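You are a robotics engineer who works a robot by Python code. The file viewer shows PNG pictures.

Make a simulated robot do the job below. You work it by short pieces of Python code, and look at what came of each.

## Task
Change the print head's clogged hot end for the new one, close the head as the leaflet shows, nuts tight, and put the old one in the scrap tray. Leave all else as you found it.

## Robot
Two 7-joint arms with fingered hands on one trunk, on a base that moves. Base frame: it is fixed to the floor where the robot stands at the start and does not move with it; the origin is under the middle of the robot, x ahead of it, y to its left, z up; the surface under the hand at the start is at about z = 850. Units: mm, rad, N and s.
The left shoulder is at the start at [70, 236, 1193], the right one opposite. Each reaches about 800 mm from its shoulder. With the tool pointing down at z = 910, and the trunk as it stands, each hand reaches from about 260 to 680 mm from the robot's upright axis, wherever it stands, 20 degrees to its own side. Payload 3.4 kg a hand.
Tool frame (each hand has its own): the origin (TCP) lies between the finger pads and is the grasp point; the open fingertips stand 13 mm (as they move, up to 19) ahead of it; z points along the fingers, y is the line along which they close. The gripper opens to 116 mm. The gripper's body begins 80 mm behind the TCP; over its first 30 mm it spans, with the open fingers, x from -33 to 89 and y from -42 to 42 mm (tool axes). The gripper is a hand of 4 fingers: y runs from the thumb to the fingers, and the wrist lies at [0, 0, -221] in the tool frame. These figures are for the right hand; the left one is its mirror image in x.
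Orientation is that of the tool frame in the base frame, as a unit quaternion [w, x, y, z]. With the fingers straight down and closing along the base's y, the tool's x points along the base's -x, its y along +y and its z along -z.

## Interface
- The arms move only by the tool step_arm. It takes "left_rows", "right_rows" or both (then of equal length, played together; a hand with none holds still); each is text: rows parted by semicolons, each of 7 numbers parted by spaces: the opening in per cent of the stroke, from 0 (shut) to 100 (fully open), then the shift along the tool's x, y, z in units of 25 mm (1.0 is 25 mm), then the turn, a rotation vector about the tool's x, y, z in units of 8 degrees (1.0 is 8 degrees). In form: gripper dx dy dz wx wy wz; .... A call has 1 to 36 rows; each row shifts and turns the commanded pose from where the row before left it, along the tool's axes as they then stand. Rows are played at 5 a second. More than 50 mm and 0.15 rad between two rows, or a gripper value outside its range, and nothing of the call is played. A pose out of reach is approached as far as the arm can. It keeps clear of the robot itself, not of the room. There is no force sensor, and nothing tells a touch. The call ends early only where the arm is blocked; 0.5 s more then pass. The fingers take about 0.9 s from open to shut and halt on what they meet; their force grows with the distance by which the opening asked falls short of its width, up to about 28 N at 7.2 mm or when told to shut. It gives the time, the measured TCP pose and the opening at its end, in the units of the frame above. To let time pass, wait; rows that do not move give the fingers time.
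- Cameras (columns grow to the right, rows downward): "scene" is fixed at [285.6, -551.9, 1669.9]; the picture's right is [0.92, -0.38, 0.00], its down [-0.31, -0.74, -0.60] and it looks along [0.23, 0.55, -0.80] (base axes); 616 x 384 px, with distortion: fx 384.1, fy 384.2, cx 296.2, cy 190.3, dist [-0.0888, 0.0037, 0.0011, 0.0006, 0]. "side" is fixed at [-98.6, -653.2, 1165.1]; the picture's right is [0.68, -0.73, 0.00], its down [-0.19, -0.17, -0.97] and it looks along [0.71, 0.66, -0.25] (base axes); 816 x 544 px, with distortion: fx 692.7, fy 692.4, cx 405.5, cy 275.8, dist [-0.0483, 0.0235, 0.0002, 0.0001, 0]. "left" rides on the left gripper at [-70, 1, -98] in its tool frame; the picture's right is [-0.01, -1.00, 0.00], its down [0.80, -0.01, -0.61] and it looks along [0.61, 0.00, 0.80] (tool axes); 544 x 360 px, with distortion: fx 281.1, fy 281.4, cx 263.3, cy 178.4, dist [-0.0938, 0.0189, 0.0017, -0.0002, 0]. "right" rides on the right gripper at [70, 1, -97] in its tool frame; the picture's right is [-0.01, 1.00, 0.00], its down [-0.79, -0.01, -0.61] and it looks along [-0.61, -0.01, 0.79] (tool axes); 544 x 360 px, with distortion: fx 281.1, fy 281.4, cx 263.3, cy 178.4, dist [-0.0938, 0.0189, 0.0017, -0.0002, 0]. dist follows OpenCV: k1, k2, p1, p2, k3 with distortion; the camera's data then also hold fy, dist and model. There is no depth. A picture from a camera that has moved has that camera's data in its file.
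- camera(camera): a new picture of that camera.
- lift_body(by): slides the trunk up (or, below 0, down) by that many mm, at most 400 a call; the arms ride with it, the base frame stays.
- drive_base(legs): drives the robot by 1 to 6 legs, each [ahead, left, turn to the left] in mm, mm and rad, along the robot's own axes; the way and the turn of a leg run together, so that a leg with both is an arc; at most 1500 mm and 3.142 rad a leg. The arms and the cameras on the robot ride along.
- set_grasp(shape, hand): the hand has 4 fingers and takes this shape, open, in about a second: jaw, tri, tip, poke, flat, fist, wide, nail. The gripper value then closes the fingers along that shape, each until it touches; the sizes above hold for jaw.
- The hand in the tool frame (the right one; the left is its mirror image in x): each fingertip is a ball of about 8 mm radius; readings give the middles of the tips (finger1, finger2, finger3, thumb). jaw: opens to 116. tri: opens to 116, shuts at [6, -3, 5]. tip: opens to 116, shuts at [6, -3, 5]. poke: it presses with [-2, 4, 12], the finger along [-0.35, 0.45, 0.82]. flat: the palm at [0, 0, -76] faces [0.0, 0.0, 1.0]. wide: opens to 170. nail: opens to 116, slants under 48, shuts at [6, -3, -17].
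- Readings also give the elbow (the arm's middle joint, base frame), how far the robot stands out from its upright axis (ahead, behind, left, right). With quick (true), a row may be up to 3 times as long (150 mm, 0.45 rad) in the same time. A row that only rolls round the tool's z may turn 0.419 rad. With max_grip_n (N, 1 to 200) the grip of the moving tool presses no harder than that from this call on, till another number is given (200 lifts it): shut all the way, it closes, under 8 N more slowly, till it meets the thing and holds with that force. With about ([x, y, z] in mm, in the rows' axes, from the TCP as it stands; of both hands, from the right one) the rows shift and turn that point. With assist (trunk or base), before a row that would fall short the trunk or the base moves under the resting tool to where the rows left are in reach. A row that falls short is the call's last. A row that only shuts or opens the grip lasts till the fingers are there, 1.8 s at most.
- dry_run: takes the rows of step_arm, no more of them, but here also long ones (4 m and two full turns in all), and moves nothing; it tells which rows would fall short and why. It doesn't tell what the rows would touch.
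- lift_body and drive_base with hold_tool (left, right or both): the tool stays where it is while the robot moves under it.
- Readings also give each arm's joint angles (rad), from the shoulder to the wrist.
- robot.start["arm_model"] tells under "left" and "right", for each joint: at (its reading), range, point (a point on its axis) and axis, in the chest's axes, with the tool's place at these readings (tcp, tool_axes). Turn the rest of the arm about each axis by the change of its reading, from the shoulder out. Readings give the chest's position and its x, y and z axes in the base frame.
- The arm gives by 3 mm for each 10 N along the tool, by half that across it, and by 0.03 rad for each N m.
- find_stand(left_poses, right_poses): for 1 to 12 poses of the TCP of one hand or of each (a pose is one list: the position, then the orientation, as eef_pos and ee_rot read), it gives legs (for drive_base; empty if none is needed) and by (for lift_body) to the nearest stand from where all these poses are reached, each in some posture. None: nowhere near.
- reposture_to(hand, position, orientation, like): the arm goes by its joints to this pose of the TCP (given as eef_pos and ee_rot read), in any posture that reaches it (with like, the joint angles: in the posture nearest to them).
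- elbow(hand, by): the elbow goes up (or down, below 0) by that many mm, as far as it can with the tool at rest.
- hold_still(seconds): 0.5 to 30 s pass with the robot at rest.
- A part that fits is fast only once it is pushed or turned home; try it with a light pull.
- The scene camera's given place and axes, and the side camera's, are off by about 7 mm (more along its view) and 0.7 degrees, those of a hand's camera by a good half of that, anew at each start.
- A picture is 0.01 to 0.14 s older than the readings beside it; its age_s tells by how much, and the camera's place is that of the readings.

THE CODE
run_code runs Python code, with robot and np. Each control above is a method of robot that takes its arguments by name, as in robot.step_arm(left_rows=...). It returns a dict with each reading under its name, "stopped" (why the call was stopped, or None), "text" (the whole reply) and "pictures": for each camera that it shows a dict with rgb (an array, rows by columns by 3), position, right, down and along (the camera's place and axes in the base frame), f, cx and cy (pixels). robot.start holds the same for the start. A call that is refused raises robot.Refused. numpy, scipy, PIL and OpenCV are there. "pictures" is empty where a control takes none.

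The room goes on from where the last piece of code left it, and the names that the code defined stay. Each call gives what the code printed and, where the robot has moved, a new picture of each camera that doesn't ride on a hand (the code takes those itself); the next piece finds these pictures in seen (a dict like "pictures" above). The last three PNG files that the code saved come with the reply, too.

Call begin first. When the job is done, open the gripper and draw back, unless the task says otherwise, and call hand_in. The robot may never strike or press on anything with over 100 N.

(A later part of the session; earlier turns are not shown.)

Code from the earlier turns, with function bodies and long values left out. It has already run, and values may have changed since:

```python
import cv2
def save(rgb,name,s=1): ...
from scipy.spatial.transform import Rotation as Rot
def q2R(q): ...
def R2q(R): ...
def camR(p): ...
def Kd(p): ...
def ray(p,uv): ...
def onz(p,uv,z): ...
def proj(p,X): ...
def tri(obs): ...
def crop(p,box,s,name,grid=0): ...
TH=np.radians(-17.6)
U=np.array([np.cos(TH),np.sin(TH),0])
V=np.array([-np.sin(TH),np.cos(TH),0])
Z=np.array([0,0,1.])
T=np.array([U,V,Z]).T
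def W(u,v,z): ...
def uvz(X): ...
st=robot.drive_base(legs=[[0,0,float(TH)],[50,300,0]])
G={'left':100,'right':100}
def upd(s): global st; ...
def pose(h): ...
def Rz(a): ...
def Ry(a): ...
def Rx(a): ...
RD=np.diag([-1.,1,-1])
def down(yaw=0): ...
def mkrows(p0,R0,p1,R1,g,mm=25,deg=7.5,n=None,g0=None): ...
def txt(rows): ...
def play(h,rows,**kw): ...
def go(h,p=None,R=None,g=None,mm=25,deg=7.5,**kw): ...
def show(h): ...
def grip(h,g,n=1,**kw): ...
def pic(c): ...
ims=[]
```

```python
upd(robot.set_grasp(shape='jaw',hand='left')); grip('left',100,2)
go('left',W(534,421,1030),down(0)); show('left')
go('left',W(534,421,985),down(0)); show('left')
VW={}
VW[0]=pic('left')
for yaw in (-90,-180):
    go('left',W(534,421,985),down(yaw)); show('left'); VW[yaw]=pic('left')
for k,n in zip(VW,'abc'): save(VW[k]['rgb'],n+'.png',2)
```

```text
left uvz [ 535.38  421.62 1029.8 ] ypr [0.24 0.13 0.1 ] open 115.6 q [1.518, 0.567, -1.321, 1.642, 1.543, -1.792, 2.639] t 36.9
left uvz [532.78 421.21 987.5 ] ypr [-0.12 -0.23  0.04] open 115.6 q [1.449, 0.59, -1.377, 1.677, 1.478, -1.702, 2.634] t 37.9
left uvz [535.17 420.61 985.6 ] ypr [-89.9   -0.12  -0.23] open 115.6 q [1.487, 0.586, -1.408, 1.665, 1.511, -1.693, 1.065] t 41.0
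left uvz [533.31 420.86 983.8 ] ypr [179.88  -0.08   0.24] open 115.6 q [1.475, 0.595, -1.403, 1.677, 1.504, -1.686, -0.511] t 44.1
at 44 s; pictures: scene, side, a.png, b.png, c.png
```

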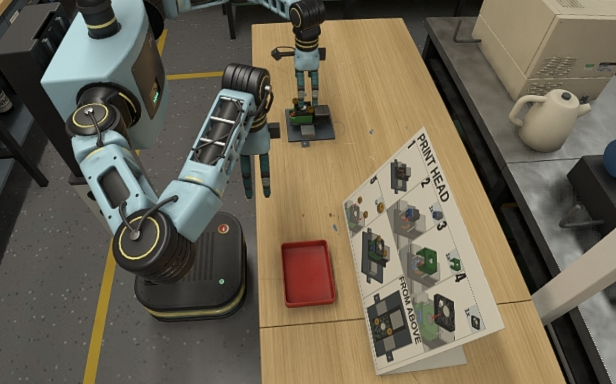

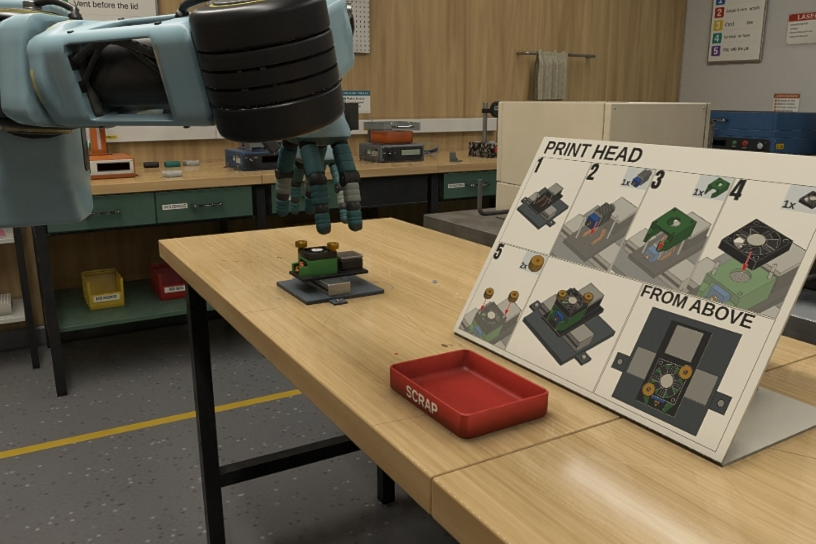

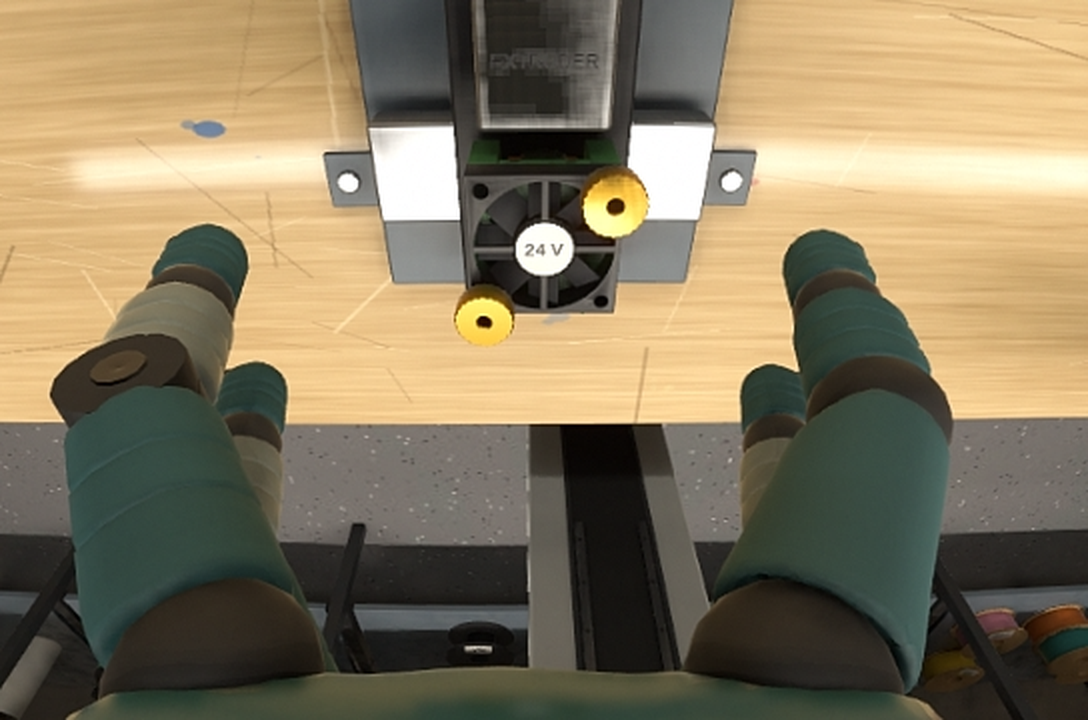

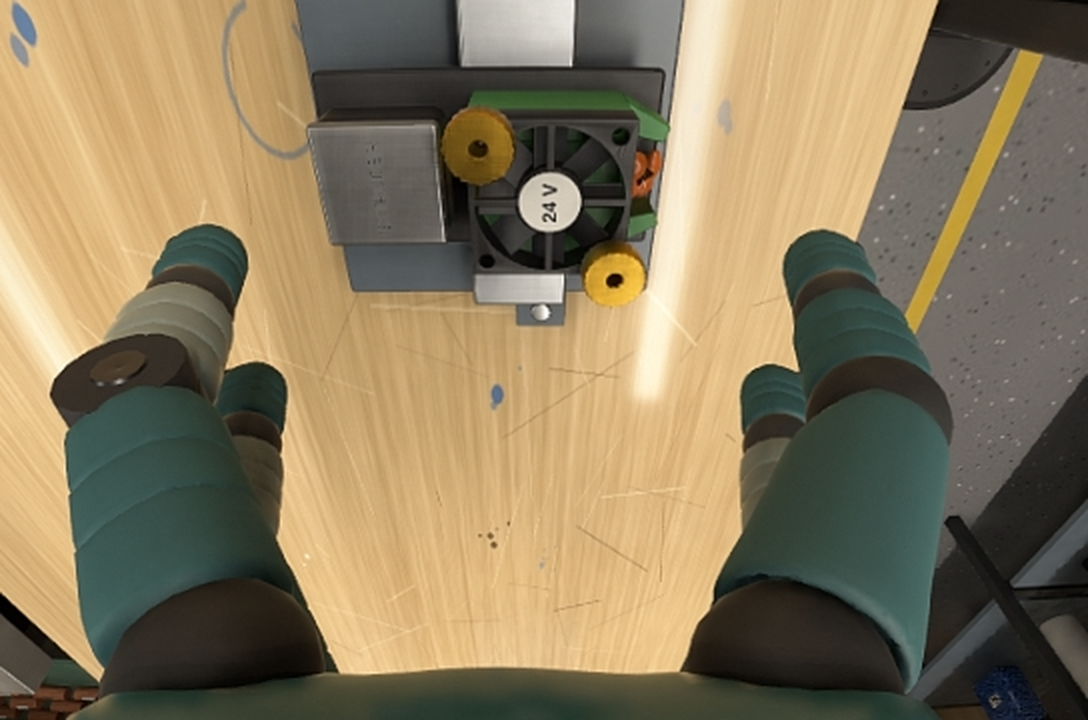

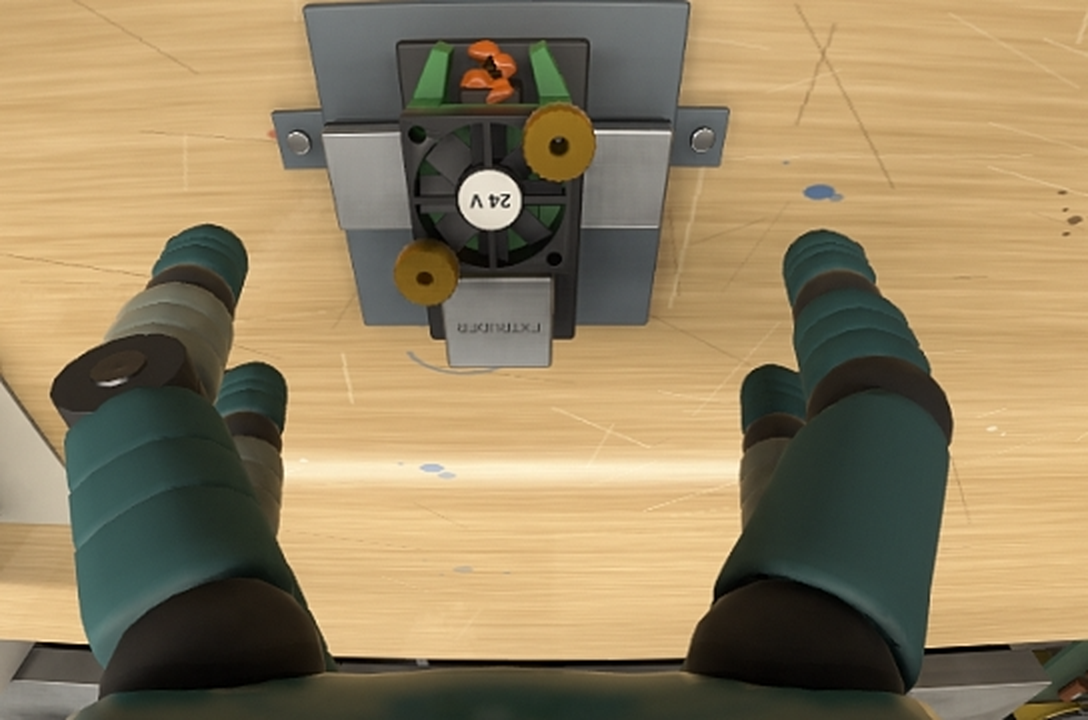

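```python
def shift_est(a,b,box):
    x0,y0,x1,y1=box
    A=cv2.cvtColor(np.asarray(a['rgb']).astype(np.uint8),cv2.COLOR_RGB2GRAY).astype(np.float32)[y0:y1,x0:x1]
    B=cv2.cvtColor(np.asarray(b['rgb']).astype(np.uint8),cv2.COLOR_RGB2GRAY).astype(np.float32)[y0:y1,x0:x1]
    w=np.eye(2,3,dtype=np.float32)
    c,w=cv2.findTransformECC(A,B,w,cv2.MOTION_TRANSLATION,(3,100,1e-6),None,3)
    return w[:,2]
p0=pic('left')
def rep(tag):
    p=pic('left'); print(tag,uvz(pose('left')[0]),Rot.from_matrix(down(-180).T@pose('left')[1]).as_rotvec(degrees=True),'cam',uvz(p['position']),'px',shift_est(p0,p,(190,45,310,160)),st['chest position'])
rep('start')
for i in range(3):
    play('left',[[100,0,0,0,0,0,0]]); rep('zero')
for i in range(2):
    for d in ([.4,0,0],[0,.4,0],[0,0,-.4]):
        play('left',[[100,*d,0,0,0]]); play('left',[[100,*(-np.array(d)),0,0,0]]); rep(str(d))
for i in range(4):
    play('left',[[100,0,0.02,0,0,0,0]]); rep('y+.5')
```

```text
start [533.31 420.86 983.8 ] [-0.24 -0.08  0.12] cam [ 463.54  420.55 1081.7 ] px [-0. -0.] [141.2, 274.6, 1190.7]
zero [533.31 420.86 983.7 ] [-0.24 -0.08  0.12] cam [ 463.57  420.45 1081.6 ] px [0.06 0.32] [141.2, 274.6, 1190.7]
zero [533.21 420.83 983.8 ] [-0.24 -0.08  0.12] cam [ 463.5   420.32 1081.6 ] px [0.15 0.3 ] [141.2, 274.6, 1190.7]
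zero [533.31 420.86 983.8 ] [-0.37 -0.17  0.12] cam [ 463.6   420.35 1081.6 ] px [0.1  0.23] [141.2, 274.6, 1190.7]
[0.4, 0, 0] [533.33 422.44 983.6 ] [-0.36 -0.06  0.12] cam [ 463.89  420.76 1081.6 ] px [-0.36 -0.82] [141.2, 274.5, 1190.9]
[0, 0.4, 0] [532.9  420.83 984.  ] [-0.36 -0.06  0.12] cam [ 463.06  420.39 1081.6 ] px [1.   0.54] [141.2, 275.0, 1190.9]
[0, 0, -0.4] [531.92 422.93 985.1 ] [-0.36 -0.06  0.12] cam [ 462.73  421.44 1082.4 ] px [-1.3   0.16] [141.3, 274.6, 1190.9]
[0.4, 0, 0] [532.38 422.45 984.4 ] [-0.32  0.17  0.01] cam [ 461.54  422.22 1082.6 ] px [-2.22 -0.15] [141.1, 274.8, 1190.9]
[0, 0.4, 0] [532.57 422.2  983.3 ] [-0.23  0.04  0.12] cam [ 463.32  420.9  1081.7 ] px [-0.34  0.71] [141.2, 274.8, 1190.9]
[0, 0, -0.4] [532.99 420.86 984.1 ] [-0.23  0.04  0.12] cam [ 463.76  420.51 1081.9 ] px [ 0.16 -0.47] [141.4, 274.6, 1190.9]
y+.5 [532.74 420.99 984.  ] [-0.23  0.04  0.12] cam [ 463.44  420.52 1081.8 ] px [0.05 0.31] [141.2, 274.6, 1190.9]
y+.5 [532.93 421.05 984.  ] [-0.23  0.04  0.12] cam [ 463.63  420.58 1081.9 ] px [-0.09  0.17] [141.3, 274.6, 1190.9]
y+.5 [532.99 420.55 984.4 ] [-0.23  0.04  0.12] cam [ 463.69  420.07 1082.3 ] px [ 0.65 -0.32] [141.2, 274.6, 1190.9]
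y+.5 [533.45 419.75 985.5 ] [-0.23  0.04  0.12] cam [ 463.08  417.67 1082.6 ] px [ 3.25 -0.38] [141.2, 274.5, 1190.9]
at 55 s; pictures: scene, side
```

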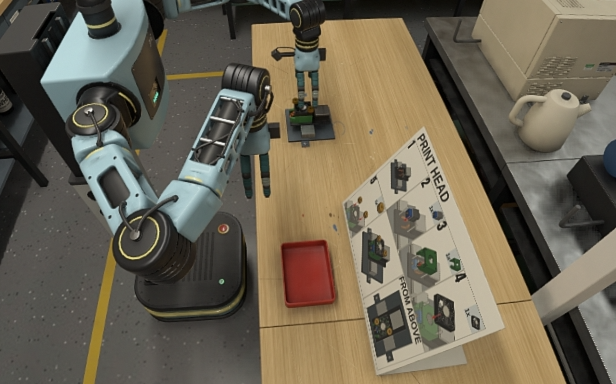

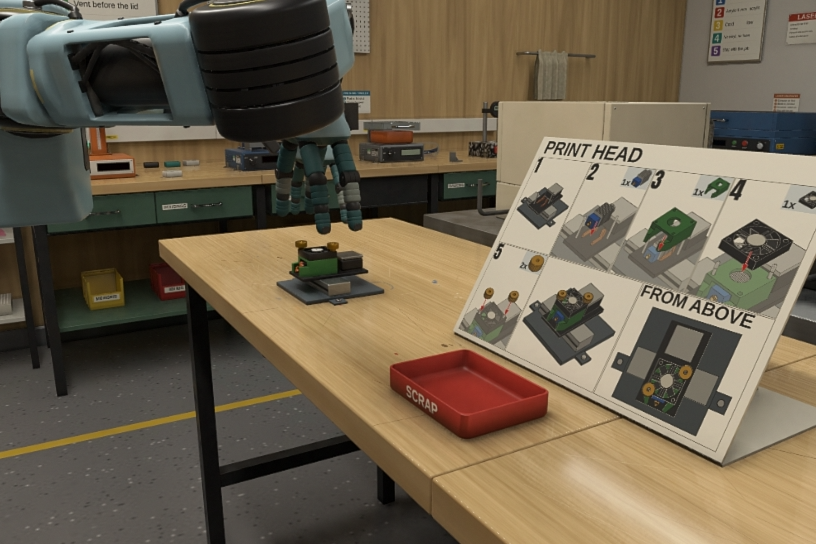

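```python
# commanded-pose tracking
CMD={}
CMD['left']=(W(532.9,419.6,984.1),down(-180))
CMD['right']=pose('right')
def integ(h,rows):
    p,R=CMD[h]
    for r_ in rows:
        r_=[round(v,4) for v in r_]
        p=p+R@(np.array(r_[1:4])*25); R=R@Rot.from_rotvec(np.radians(np.array(r_[4:7])*8)).as_matrix()
    CMD[h]=(p,R)
def play(h,rows,**kw):
    for i in range(0,len(rows),36):
        s=upd(robot.step_arm(**{h+'_rows':txt(rows[i:i+36])},**kw))
        if s.get('stopped'):
            CMD[h]=pose(h); G[h]=rows[min(i+35,len(rows)-1)][0]; raise RuntimeError('stopped: '+s['text'][:600])
        integ(h,rows[i:i+36])
    G[h]=rows[-1][0]
    return s
def go(h,p=None,R=None,g=None,mm=25,deg=7.5,n=None,**kw):
    p0,R0=CMD[h]
    p=p0 if p is None else np.array(p,float); R=R0 if R is None else R
    g=G[h] if g is None else g
    return play(h,mkrows(p0,R0,p,R,g,mm,deg,n),**kw)
def err(h):
    p,R=pose(h); pc,Rc=CMD[h]
    return uvz(p-pc),uvz(Rot.from_matrix(R@Rc.T).as_rotvec(degrees=True))
def show(h):
    p,R=pose(h); Rt=T.T@R@RD; e=err(h)
    print(h,'uvz',uvz(p),'ypr',Rot.from_matrix(Rt).as_euler('ZYX',degrees=True),'err',e[0],e[1],'open',st[h+'_opening'],'q',np.array(st[h+'_joint angles']),'t',st['time_s'])
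def snap(h):
    s=robot.camera(camera=h); p=dict(s['pictures'][h]); p['rgb']=np.asarray(p['rgb']).astype(np.uint8)
    p['tcp'],p['R']=pose(h); p['cmd']=CMD[h]; p['tips']=st[h+'_fingertips']; p['open']=st[h+'_opening']; p['h']=h
    return p
def tilt(yaw,pitch=0,roll=0): return down(yaw)@Ry(pitch)@Rx(roll)
CAL=[]
seq=[(-180,0,0,0,1010),(-225,0,0,0,975),(-250,0,0,0,1000),(-180,0,0,0,965),(-135,0,0,0,975),(-90,0,0,0,1010),(-90,0,0,0,965),(-45,0,0,0,975),(0,0,0,0,965),(10,0,0,0,1005),
     (0,-18,0,-15,975),(-90,-18,0,-15,975),(-90,18,0,15,975),(-90,0,15,0,985),(-90,0,-15,0,985),(-180,18,0,15,975),(-180,-15,0,-15,975),(-180,0,0,0,985)]
ER=[]
for yaw,pi_,ro,dx,z in seq:
    R=tilt(yaw,pi_,ro); go('left',W(534,421,z)+down(yaw)[:,0]*dx,R); show('left'); ER.append(np.r_[err('left')]); CAL.append(snap('left'))
print(np.mean(ER,0),np.std(ER,0))
save(np.vstack([np.hstack([c['rgb'] for c in CAL[i:i+3]]) for i in range(0,18,3)]),'a.png',0.8)
```

```text
left uvz [ 535.08  420.58 1011.3 ] ypr [179.88   0.04   0.23] err [ 1.08 -0.42  1.3 ] [-0.23 -0.04 -0.12] open 115.6 q [ 1.51  0.58 -1.37  1.66  1.54 -1.74 -0.51] t 56.4
left uvz [535.02 421.08 975.7 ] ypr [134.83   0.51  -0.04] err [1.02 0.08 0.69] [-0.33 -0.39 -0.17] open 115.6 q [ 1.46  0.59 -1.42  1.67  1.48 -1.66 -1.3 ] t 58.1
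left uvz [ 532.63  420.01 1000.8 ] ypr [109.87   0.4    0.25] err [-1.37 -0.99  0.8 ] [-0.46  0.1  -0.13] open 115.6 q [ 1.49  0.59 -1.38  1.67  1.52 -1.71 -1.73] t 59.4
left uvz [534.18 420.08 965.9 ] ypr [179.88   0.23  -0.04] err [ 0.18 -0.92  0.9 ] [ 0.04 -0.23 -0.12] open 115.6 q [ 1.42  0.59 -1.39  1.67  1.45 -1.67 -0.51] t 62.0
left uvz [534.8 420.8 975.9] ypr [-134.97   -0.11   -0.03] err [ 0.8 -0.2  0.9] [-0.06  0.1   0.03] open 115.6 q [ 1.4   0.58 -1.35  1.67  1.44 -1.71  0.27] t 63.9
left uvz [ 534.42  421.31 1010.6 ] ypr [-89.97   0.16  -0.02] err [0.42 0.31 0.6 ] [0.16 0.02 0.03] open 115.6 q [ 1.45  0.57 -1.3   1.66  1.48 -1.78  1.06] t 65.6
left uvz [534.   420.34 965.7 ] ypr [-90.22   0.14  -0.19] err [-0.   -0.66  0.7 ] [ 0.14  0.18 -0.22] open 115.6 q [ 1.39  0.58 -1.36  1.67  1.43 -1.69  1.06] t 66.5
left uvz [533.11 420.48 974.9 ] ypr [-45.07  -0.16  -0.04] err [-0.89 -0.52 -0.1 ] [-0.14 -0.08 -0.07] open 115.6 q [ 1.38  0.58 -1.32  1.67  1.42 -1.73  1.84] t 68.3
left uvz [534.05 419.83 964.5 ] ypr [ 0.11  0.1  -0.13] err [ 0.05 -1.17 -0.5 ] [-0.13  0.1   0.11] open 115.6 q [ 1.33  0.57 -1.29  1.67  1.38 -1.73  2.62] t 70.3
left uvz [ 534.02  419.93 1006.5 ] ypr [9.92 0.12 0.11] err [ 0.02 -1.07  1.5 ] [ 0.08  0.14 -0.08] open 115.6 q [ 1.38  0.56 -1.24  1.66  1.43 -1.81  2.8 ] t 71.3
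left uvz [548.18 421.59 975.7 ] ypr [  0.03 -18.18  -0.1 ] err [-0.82  0.59  0.7 ] [-0.1  -0.18 -0.01] open 115.6 q [ 1.34  0.68 -1.34  1.92  1.13 -1.59  2.75] t 72.4
left uvz [533.51 406.34 975.2 ] ypr [-90.25 -18.06   0.37] err [-0.49  0.34  0.2 ] [-0.06 -0.35 -0.14] open 115.6 q [ 1.31  0.73 -1.27  1.74  1.57 -1.46  0.96] t 75.5
left uvz [533.87 435.62 975.3 ] ypr [-90.07  17.81   0.2 ] err [-0.12 -0.38  0.3 ] [-0.19 -0.19 -0.13] open 115.6 q [ 1.58  0.43 -1.59  1.58  1.44 -1.83  1.12] t 77.0
left uvz [534.32 420.65 984.7 ] ypr [-89.93  -0.21 -14.69] err [ 0.32 -0.35 -0.3 ] [-0.21 -0.31  0.07] open 115.6 q [ 1.49  0.46 -1.44  1.36  1.69 -1.81  0.93] t 78.4
left uvz [533.82 420.91 984.3 ] ypr [-89.8   -0.08  15.06] err [-0.18 -0.09 -0.7 ] [-0.08 -0.06  0.2 ] open 115.6 q [ 1.53  0.7  -1.5   1.94  1.31 -1.53  1.23] t 79.9
left uvz [549.1  421.67 975.2 ] ypr [179.95  18.1    0.34] err [0.11 0.67 0.2 ] [-0.32 -0.09 -0.15] open 115.6 q [ 1.58  0.7  -1.62  1.92  1.26 -1.42 -0.33] t 83.1
left uvz [518.38 420.95 976.4 ] ypr [-179.95  -15.08    0.24] err [-0.62 -0.06  1.4 ] [-0.23  0.08  0.11] open 115.6 q [ 1.53  0.5  -1.54  1.45  1.75 -1.73 -0.61] t 84.7
left uvz [535.31 421.49 984.6 ] ypr [179.99  -0.1    0.13] err [ 1.31  0.49 -0.4 ] [-0.13  0.1  -0.01] open 115.6 q [ 1.56  0.6  -1.54  1.67  1.57 -1.59 -0.51] t 85.7
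[ 0.05 -0.24  0.46 -0.13 -0.06 -0.04] [0.7  0.56 0.64 0.16 0.17 0.11]
at 86 s; pictures: scene, side, a.png
```

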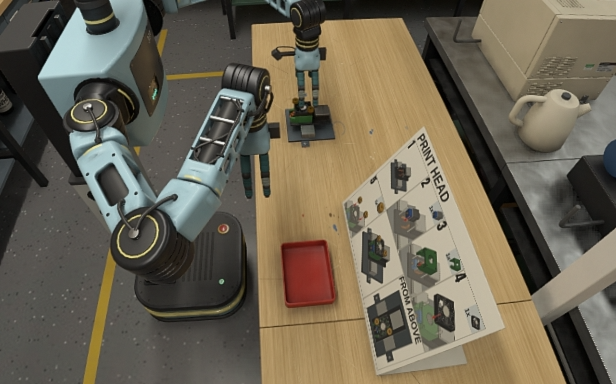

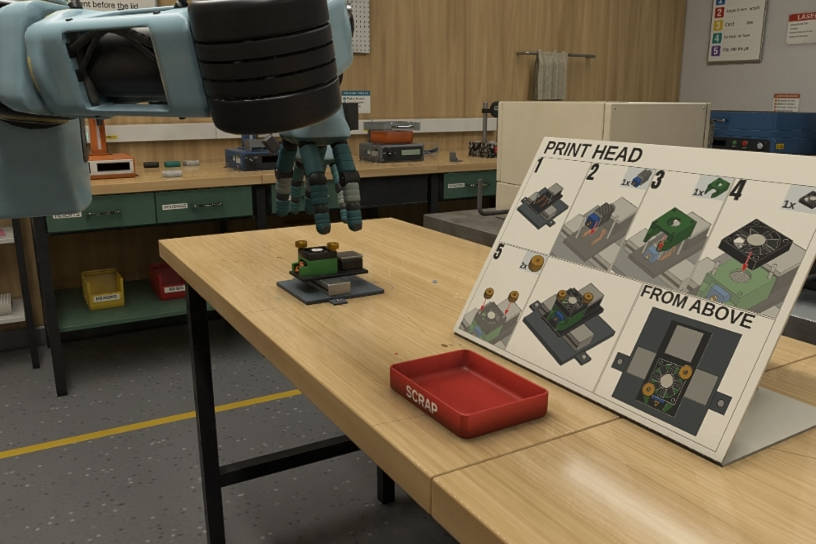

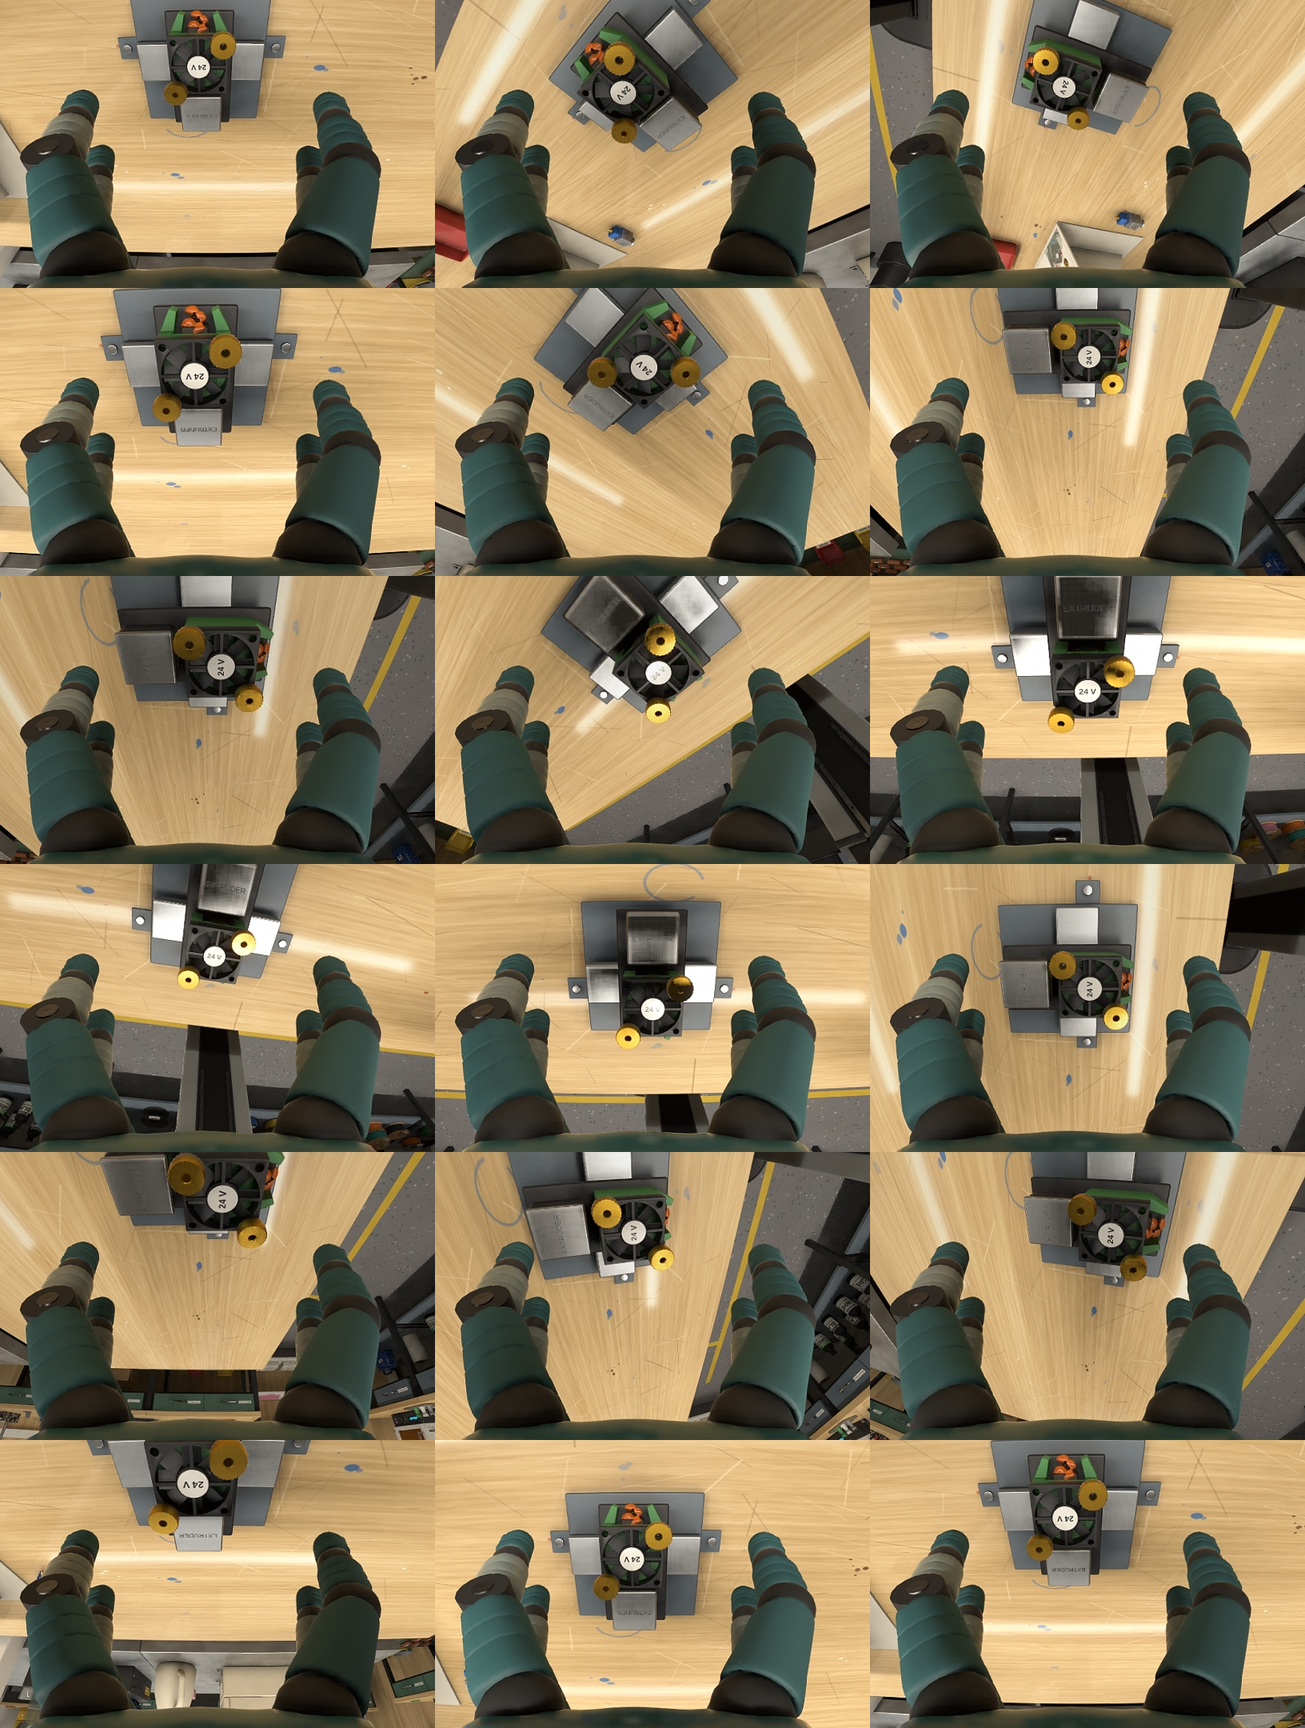

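```python
from scipy.optimize import least_squares
from scipy import ndimage as ndi
# nominal hand-eye from readings
def nominal(views):
    ts=[v['R'].T@(np.array(v['position'])-v['tcp']) for v in views]
    Rs=Rot.from_matrix([v['R'].T@camR(v).T for v in views])
    return np.mean(ts,0),Rs.mean().as_matrix(),np.std(ts,0)
t0,Rc0,sdv=nominal(CAL); print(t0,sdv,Rc0)
HE={'left':(t0,Rc0)}
def setcam(v,tcp,R,he=None):
    t,Rc=he or HE[v['h']]
    M=R@Rc; v['position']=tcp+R@t; v['right'],v['down'],v['along']=M.T
    v['ptcp'],v['pR']=tcp,R
def prior(v):
    # blend of commanded and read pose
    pc,Rc=v['cmd']; 
    return (v['tcp']+pc)/2, Rot.from_matrix([v['R'],Rc]).mean().as_matrix()
for v in CAL: setcam(v,*prior(v))
def ortho(v,z,u0,u1,v0,v1,s=4,interp=cv2.INTER_CUBIC):
    # picture: up = +u, left = +v
    us=u1-(np.arange(int((u1-u0)*s))+.5)/s; vs=v1-(np.arange(int((v1-v0)*s))+.5)/s
    uu,vv=np.meshgrid(us,vs,indexing='ij')
    X=np.stack([uu,vv,np.full_like(uu,z)],-1).reshape(-1,3)@T.T
    px=fproj(v,X).reshape(len(us),len(vs),2).astype(np.float32)
    return cv2.remap(np.asarray(v['rgb']).astype(np.uint8),px[...,0],px[...,1],interp),px
def fproj(v,X):
    Y=(np.atleast_2d(X)-v['position'])@camR(v).T
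    zz=np.where(Y[:,2]>1,Y[:,2],np.nan)
    x=Y[:,0]/zz;y=Y[:,1]/zz;k1,k2,p1,p2,k3=v['dist'];r2=x*x+y*y;d=1+k1*r2+k2*r2*r2
    o=np.stack([v['f']*(x*d+2*p1*x*y+p2*(r2+2*x*x))+v['cx'],v['fy']*(y*d+p1*(r2+2*y*y)+2*p2*x*y)+v['cy']],-1)
    o[~(r2<2.5)]=-1000
    return o
def gridlab(a,u0,u1,v0,v1,s,step=10,col=(0,255,255),lines=False):
    a=a.copy()
    for u in np.arange(np.ceil(u0/step)*step,u1,step):
        y=int(round((u1-u)*s-.5)); cv2.line(a,(0,y),(a.shape[1] if lines else 8,y),col,1); cv2.putText(a,'%g'%u,(9,y+4),0,0.38,col,1)
    for v_ in np.arange(np.ceil(v0/step)*step,v1,step):
        x=int(round((v1-v_)*s-.5)); cv2.line(a,(x,0),(x,a.shape[0] if lines else 8),col,1); cv2.putText(a,'%g'%v_,(x-11,19),0,0.38,col,1)
    return a
ims=[gridlab(ortho(CAL[i],925,490,580,375,465,4)[0],490,580,375,465,4) for i in (0,3,6,8,10,11)]
save(np.vstack([np.hstack(ims[:3]),np.hstack(ims[3:])]),'a.png')
ims=[gridlab(ortho(CAL[i],850,380,780,220,620,1.3)[0],380,780,220,620,1.3,50) for i in (0,2,5,9,16,11)]
save(np.vstack([np.hstack(ims[:3]),np.hstack(ims[3:])]),'b.png')
```

```text
[-70.22   0.87 -97.4 ] [0.74 0.92 0.73] [[-0.01  0.8   0.61]
 [-1.   -0.01 -0.01]
 [ 0.   -0.61  0.8 ]]
at 86 s; pictures: a.png, b.png
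```

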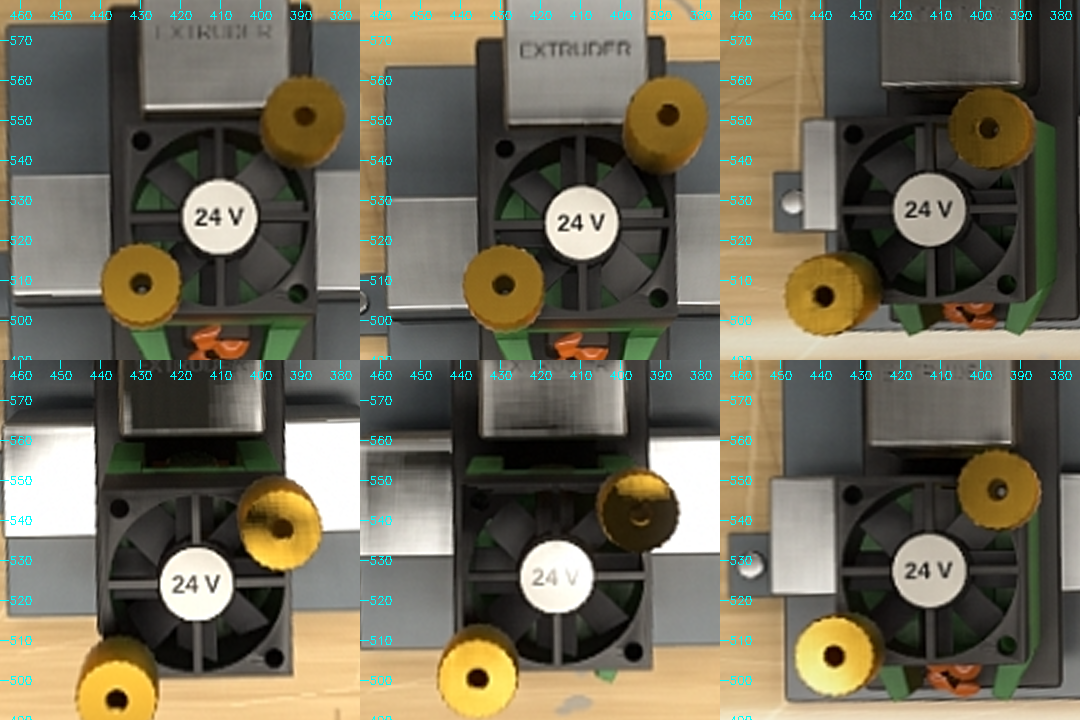

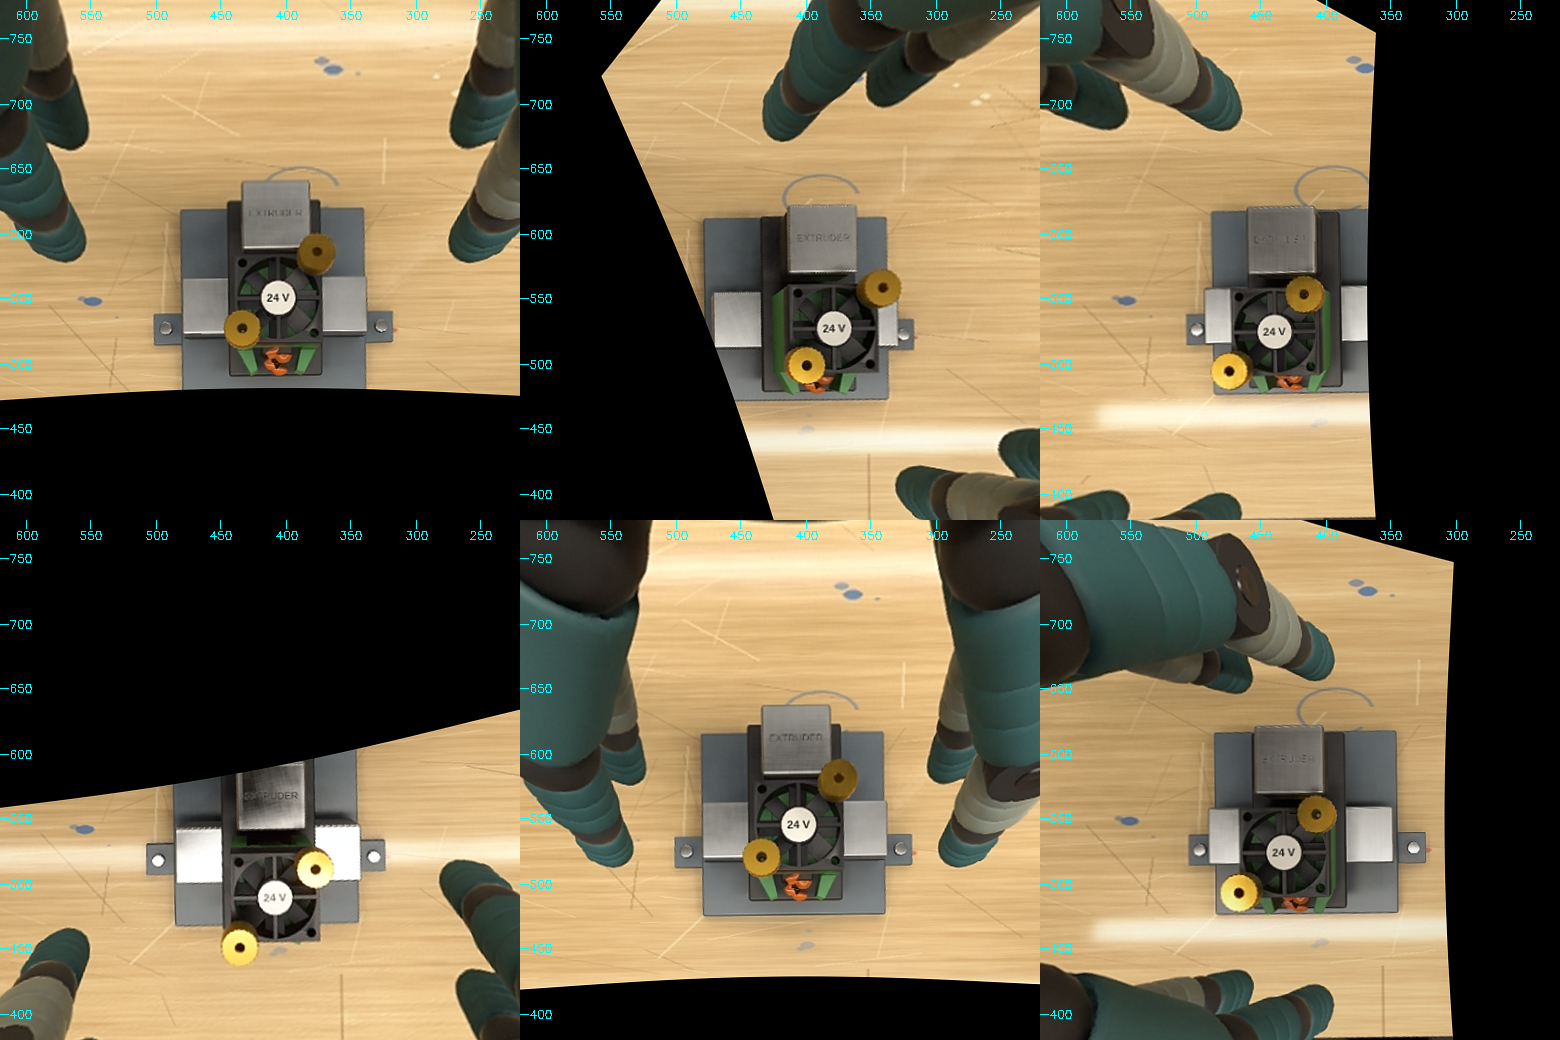

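```python
def gray(a): return a.astype(np.float32).mean(-1)
def subpix(Rm):
    j,i=np.unravel_index(np.argmax(Rm),Rm.shape)
    if 0<j<Rm.shape[0]-1 and 0<i<Rm.shape[1]-1:
        dj=.5*(Rm[j-1,i]-Rm[j+1,i])/(Rm[j-1,i]-2*Rm[j,i]+Rm[j+1,i]-1e-9); di=.5*(Rm[j,i-1]-Rm[j,i+1])/(Rm[j,i-1]-2*Rm[j,i]+Rm[j,i+1]-1e-9)
        return j+dj,i+di,Rm[j,i]
    return j,i,-1
def patch(v,c,half,s):
    a,px=ortho(v,c[2],c[0]-half,c[0]+half,c[1]-half,c[1]+half,s)
    ok=(px[...,0]>0)&(px[...,0]<v['rgb'].shape[1]-1)&(px[...,1]>0)&(px[...,1]<v['rgb'].shape[0]-1)
    return a,ok
def match(v,c,tpl,srch,s,fn=gray,minok=.9):
    half=tpl.shape[0]/s/2+srch
    a,ok=patch(v,c,half,s)
    if ok.mean()<.3: return None
    Rm=cv2.matchTemplate(fn(a).astype(np.float32),tpl.astype(np.float32),cv2.TM_CCOEFF_NORMED)
    j,i,sc=subpix(Rm)
    if ok[int(j):int(j)+tpl.shape[0],int(i):int(i)+tpl.shape[1]].mean()<minok: return None
    X=np.array([c[0]+srch-j/s,c[1]+srch-i/s,c[2]])
    return X,fproj(v,W(*X))[0],sc
def disc(r,half,s,sign=1):
    n=int(2*half*s); y,x=np.mgrid[:n,:n]; d=np.hypot(x-(n-1)/2,y-(n-1)/2)/s
    return sign*ndi.gaussian_filter(np.clip((r-d)*s+.5,0,1),s*.35)
blue=lambda a:a[...,2].astype(np.float32)-a[...,0]
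F={'label':[np.array([526,413,923.]),disc(9.3,12,4),gray,.75],
   'A':[np.array([505,433,934.]),disc(2.5,6,4,-1),gray,.6],
   'B':[np.array([547,393,934.]),disc(2.5,6,4,-1),gray,.6],
   'blue1':[np.array([547,552,850.]),disc(4.5,10,4),blue,.6],
   'blue2':[np.array([727,366,850.]),disc(4.5,8,4),blue,.6]}
def detect(views,F,srch):
    obs=[]
    for k,v in enumerate(views):
        for n,(c,tpl,fn,th) in F.items():
            m=match(v,c,tpl,srch,4,fn)
            if m and m[2]>th: obs.append((k,n,m[1],m[2]))
    return obs
def BA(views,F,obs,h='left',fixF=False,sp=.5,sr=.14,spx=.3,fixHE=False):
    names=list(F); t,Rc=HE[h]
    pri=[prior(v) for v in views]
    def unpack(x):
        he=(t+x[:3],Rot.from_rotvec(np.radians(x[3:6])).as_matrix()@Rc)
        P=np.array([F[n][0] for n in names])+x[6:6+3*len(names)].reshape(-1,3)
        D=x[6+3*len(names):].reshape(-1,6)
        for v,(p,R),d in zip(views,pri,D): setcam(v,p+d[:3],Rot.from_rotvec(np.radians(d[3:])).as_matrix()@R,he)
        return he,P,D
    byv=[[o for o in obs if o[0]==k] for k in range(len(views))]
    idx=[[names.index(o[1]) for o in b] for b in byv]; pxs=[np.array([o[2] for o in b]) for b in byv]
    def res(x,raw=False):
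        he,P,D=unpack(x)
        e=np.vstack([fproj(v,P[i]@T.T)-q for v,i,q in zip(views,idx,pxs) if len(i)])
        if raw: return e
        e=e.ravel()/spx; e=np.sign(e)*np.sqrt(2*(np.sqrt(1+e*e)-1)+1e-12)
        return np.r_[e,(D[:,:3]/sp).ravel(),(D[:,3:]/sr).ravel(),x[:3]/(1e-3 if fixHE else 5),x[3:6]/(1e-3 if fixHE else 1),x[6:6+3*len(names)]/(1e-3 if fixF else 20)]
    sol=least_squares(res,np.zeros(6+3*len(names)+6*len(views)),diff_step=None,max_nfev=40)
    e=res(sol.x,True); he,P,D=unpack(sol.x); HE[h]=he
    for n,p in zip(names,P): F[n][0]=p
    print('rms',np.sqrt((e**2).mean()),'med',np.median(abs(e)),'n',len(e),'dHE',sol.x[:6],'D sd',D.std(0))
    return e
for srch in (7,2.5,2):
    obs=detect(CAL,F,srch); e=BA(CAL,F,obs)
    print({n:(F[n][0],sum(o[1]==n for o in obs)) for n in F})
print(HE['left'])
```

```text
rms 0.1350756077679367 med 0.06613266711963206 n 75 dHE [-4.68 -2.82 -5.44  0.17  0.18  0.04] D sd [0.27 0.25 0.22 0.05 0.05 0.09]
{'label': (array([523.96, 412.52, 922.46]), 18), 'A': (array([503.57, 432.42, 934.96]), 18), 'B': (array([544.45, 392.38, 934.67]), 17), 'blue1': (array([545.6 , 553.52, 850.93]), 14), 'blue2': (array([725.08, 365.53, 852.43]), 8)}
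rms 0.13232902972929383 med 0.05943044068581571 n 75 dHE [-0.3  -0.05 -0.36 -0.    0.01  0.02] D sd [0.27 0.26 0.22 0.05 0.05 0.08]
{'label': (array([523.9 , 412.51, 922.25]), 18), 'A': (array([503.46, 432.47, 934.79]), 18), 'B': (array([544.47, 392.28, 934.53]), 17), 'blue1': (array([545.69, 553.92, 850.55]), 14), 'blue2': (array([725.63, 365.29, 852.13]), 8)}
rms 0.13227493448855146 med 0.061213573569276036 n 75 dHE [-0.02 -0.   -0.02  0.    0.    0.  ] D sd [0.27 0.26 0.22 0.05 0.05 0.08]
{'label': (array([523.89, 412.51, 922.23]), 18), 'A': (array([503.46, 432.48, 934.77]), 18), 'B': (array([544.47, 392.27, 934.51]), 17), 'blue1': (array([545.7 , 553.95, 850.52]), 14), 'blue2': (array([725.69, 365.26, 852.08]), 8)}
(array([ -75.23,   -2.  , -103.21]), array([[-0.01,  0.79,  0.61],
       [-1.  , -0.  , -0.01],
       [-0.  , -0.61,  0.79]]))
at 86 s; pictures: none, as the robot has not moved
```

```python
def hull_mask(v,boxes,shape):
    m=np.zeros(shape,np.uint8)
    for (u0,u1,v0,v1,z0,z1) in boxes:
        P=np.array([[a,b,c] for a in np.linspace(u0,u1,5) for b in np.linspace(v0,v1,5) for c in (z0,z1)])@T.T
        q=fproj(v,P); q=q[(q[:,0]>-900)&np.isfinite(q[:,0])]
        if len(q)>2: cv2.fillConvexPoly(m,cv2.convexHull(q.astype(np.int32)),1)
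    return m>0
FIX=[(470,618,338,486,850,860),(508,544,318,508,850,860),(485,606,382,444,860,910),(492,557,380,444,900,937),(508,555,345,480,855,882)]
def tablemask(v,boxes=FIX):
    a=v['rgb'].astype(np.float32)
    sm=cv2.GaussianBlur(a,(0,0),1.0)
    bad=(sm.mean(-1)<85)|((sm[...,0]<sm[...,1]+4)&(sm.mean(-1)<200))
    big=ndi.binary_opening(bad,iterations=6)
    bad=ndi.binary_dilation(big,iterations=8)|(sm[...,2]>232)
    bad|=hull_mask(v,boxes,bad.shape)
    bad[:2]=bad[-2:]=True;bad[:,:2]=bad[:,-2:]=True
    return ~bad
def hp(v,boxes=FIX):
    m=tablemask(v,boxes).astype(np.float32); a=np.log(v['rgb'].astype(np.float32)+20)
    g=a[...,0]*.6+a[...,1]*.4
    lo=cv2.GaussianBlur(g*m,(0,0),3)/(cv2.GaussianBlur(m,(0,0),3)+1e-6)
    return (g-lo)*m,m
MU0,MU1,MV0,MV1,MS=385,800,130,760,2
ZT=851.0
def mosaic(views,zt):
    us=MU1-(np.arange((MU1-MU0)*MS)+.5)/MS; vs=MV1-(np.arange((MV1-MV0)*MS)+.5)/MS
    uu,vv=np.meshgrid(us,vs,indexing='ij'); X=np.stack([uu,vv,np.full_like(uu,zt)],-1).reshape(-1,3)@T.T
    acc=0;ws=0;sq=0
    for v in views:
        if 'hp' not in v: v['hp']=hp(v)
        px=np.nan_to_num(fproj(v,X),nan=-1000).reshape(*uu.shape,2).astype(np.float32)
        g=cv2.remap(v['hp'][0],px[...,0],px[...,1],cv2.INTER_CUBIC); m=cv2.remap(v['hp'][1],px[...,0],px[...,1],cv2.INTER_LINEAR)>.99
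        d=np.linalg.norm(X-v['position'],axis=1).reshape(uu.shape); w=m*(250/d)**6
        acc=acc+g*w;ws=ws+w;sq=sq+g*g*w
    M=acc/(ws+1e-9); return M.astype(np.float32),ws.astype(np.float32),(sq-M*M*ws).sum()/ws.sum()
for zt in (849,850,851,852,853): print(zt,mosaic(CAL,zt)[2]*1e4)
M,Mw,_=mosaic(CAL,ZT)
save(np.clip(128+M*1200,0,255),'a.png')
a=cv2.resize(CAL[3]['rgb'],None,fx=2,fy=2,interpolation=cv2.INTER_CUBIC); v=CAL[3]
for x in (-19,19):
    for y in (-66,66):
        P=v['ptcp']+v['pR']@np.array([x,y,5.3]); q=fproj(v,P)[0]; rr=np.linalg.norm(fproj(v,P+8*v['down'])[0]-q)
        cv2.circle(a,(int(q[0]*2+.5),int(q[1]*2+.5)),int(rr*2),(255,0,0),1)
save(a,'b.png')
```

```text
849 1.4507693911384596
850 1.2356998834262183
851 1.3476253434007068
852 1.7251632540660398
853 2.202195187941308
at 86 s; pictures: a.png, b.png
```

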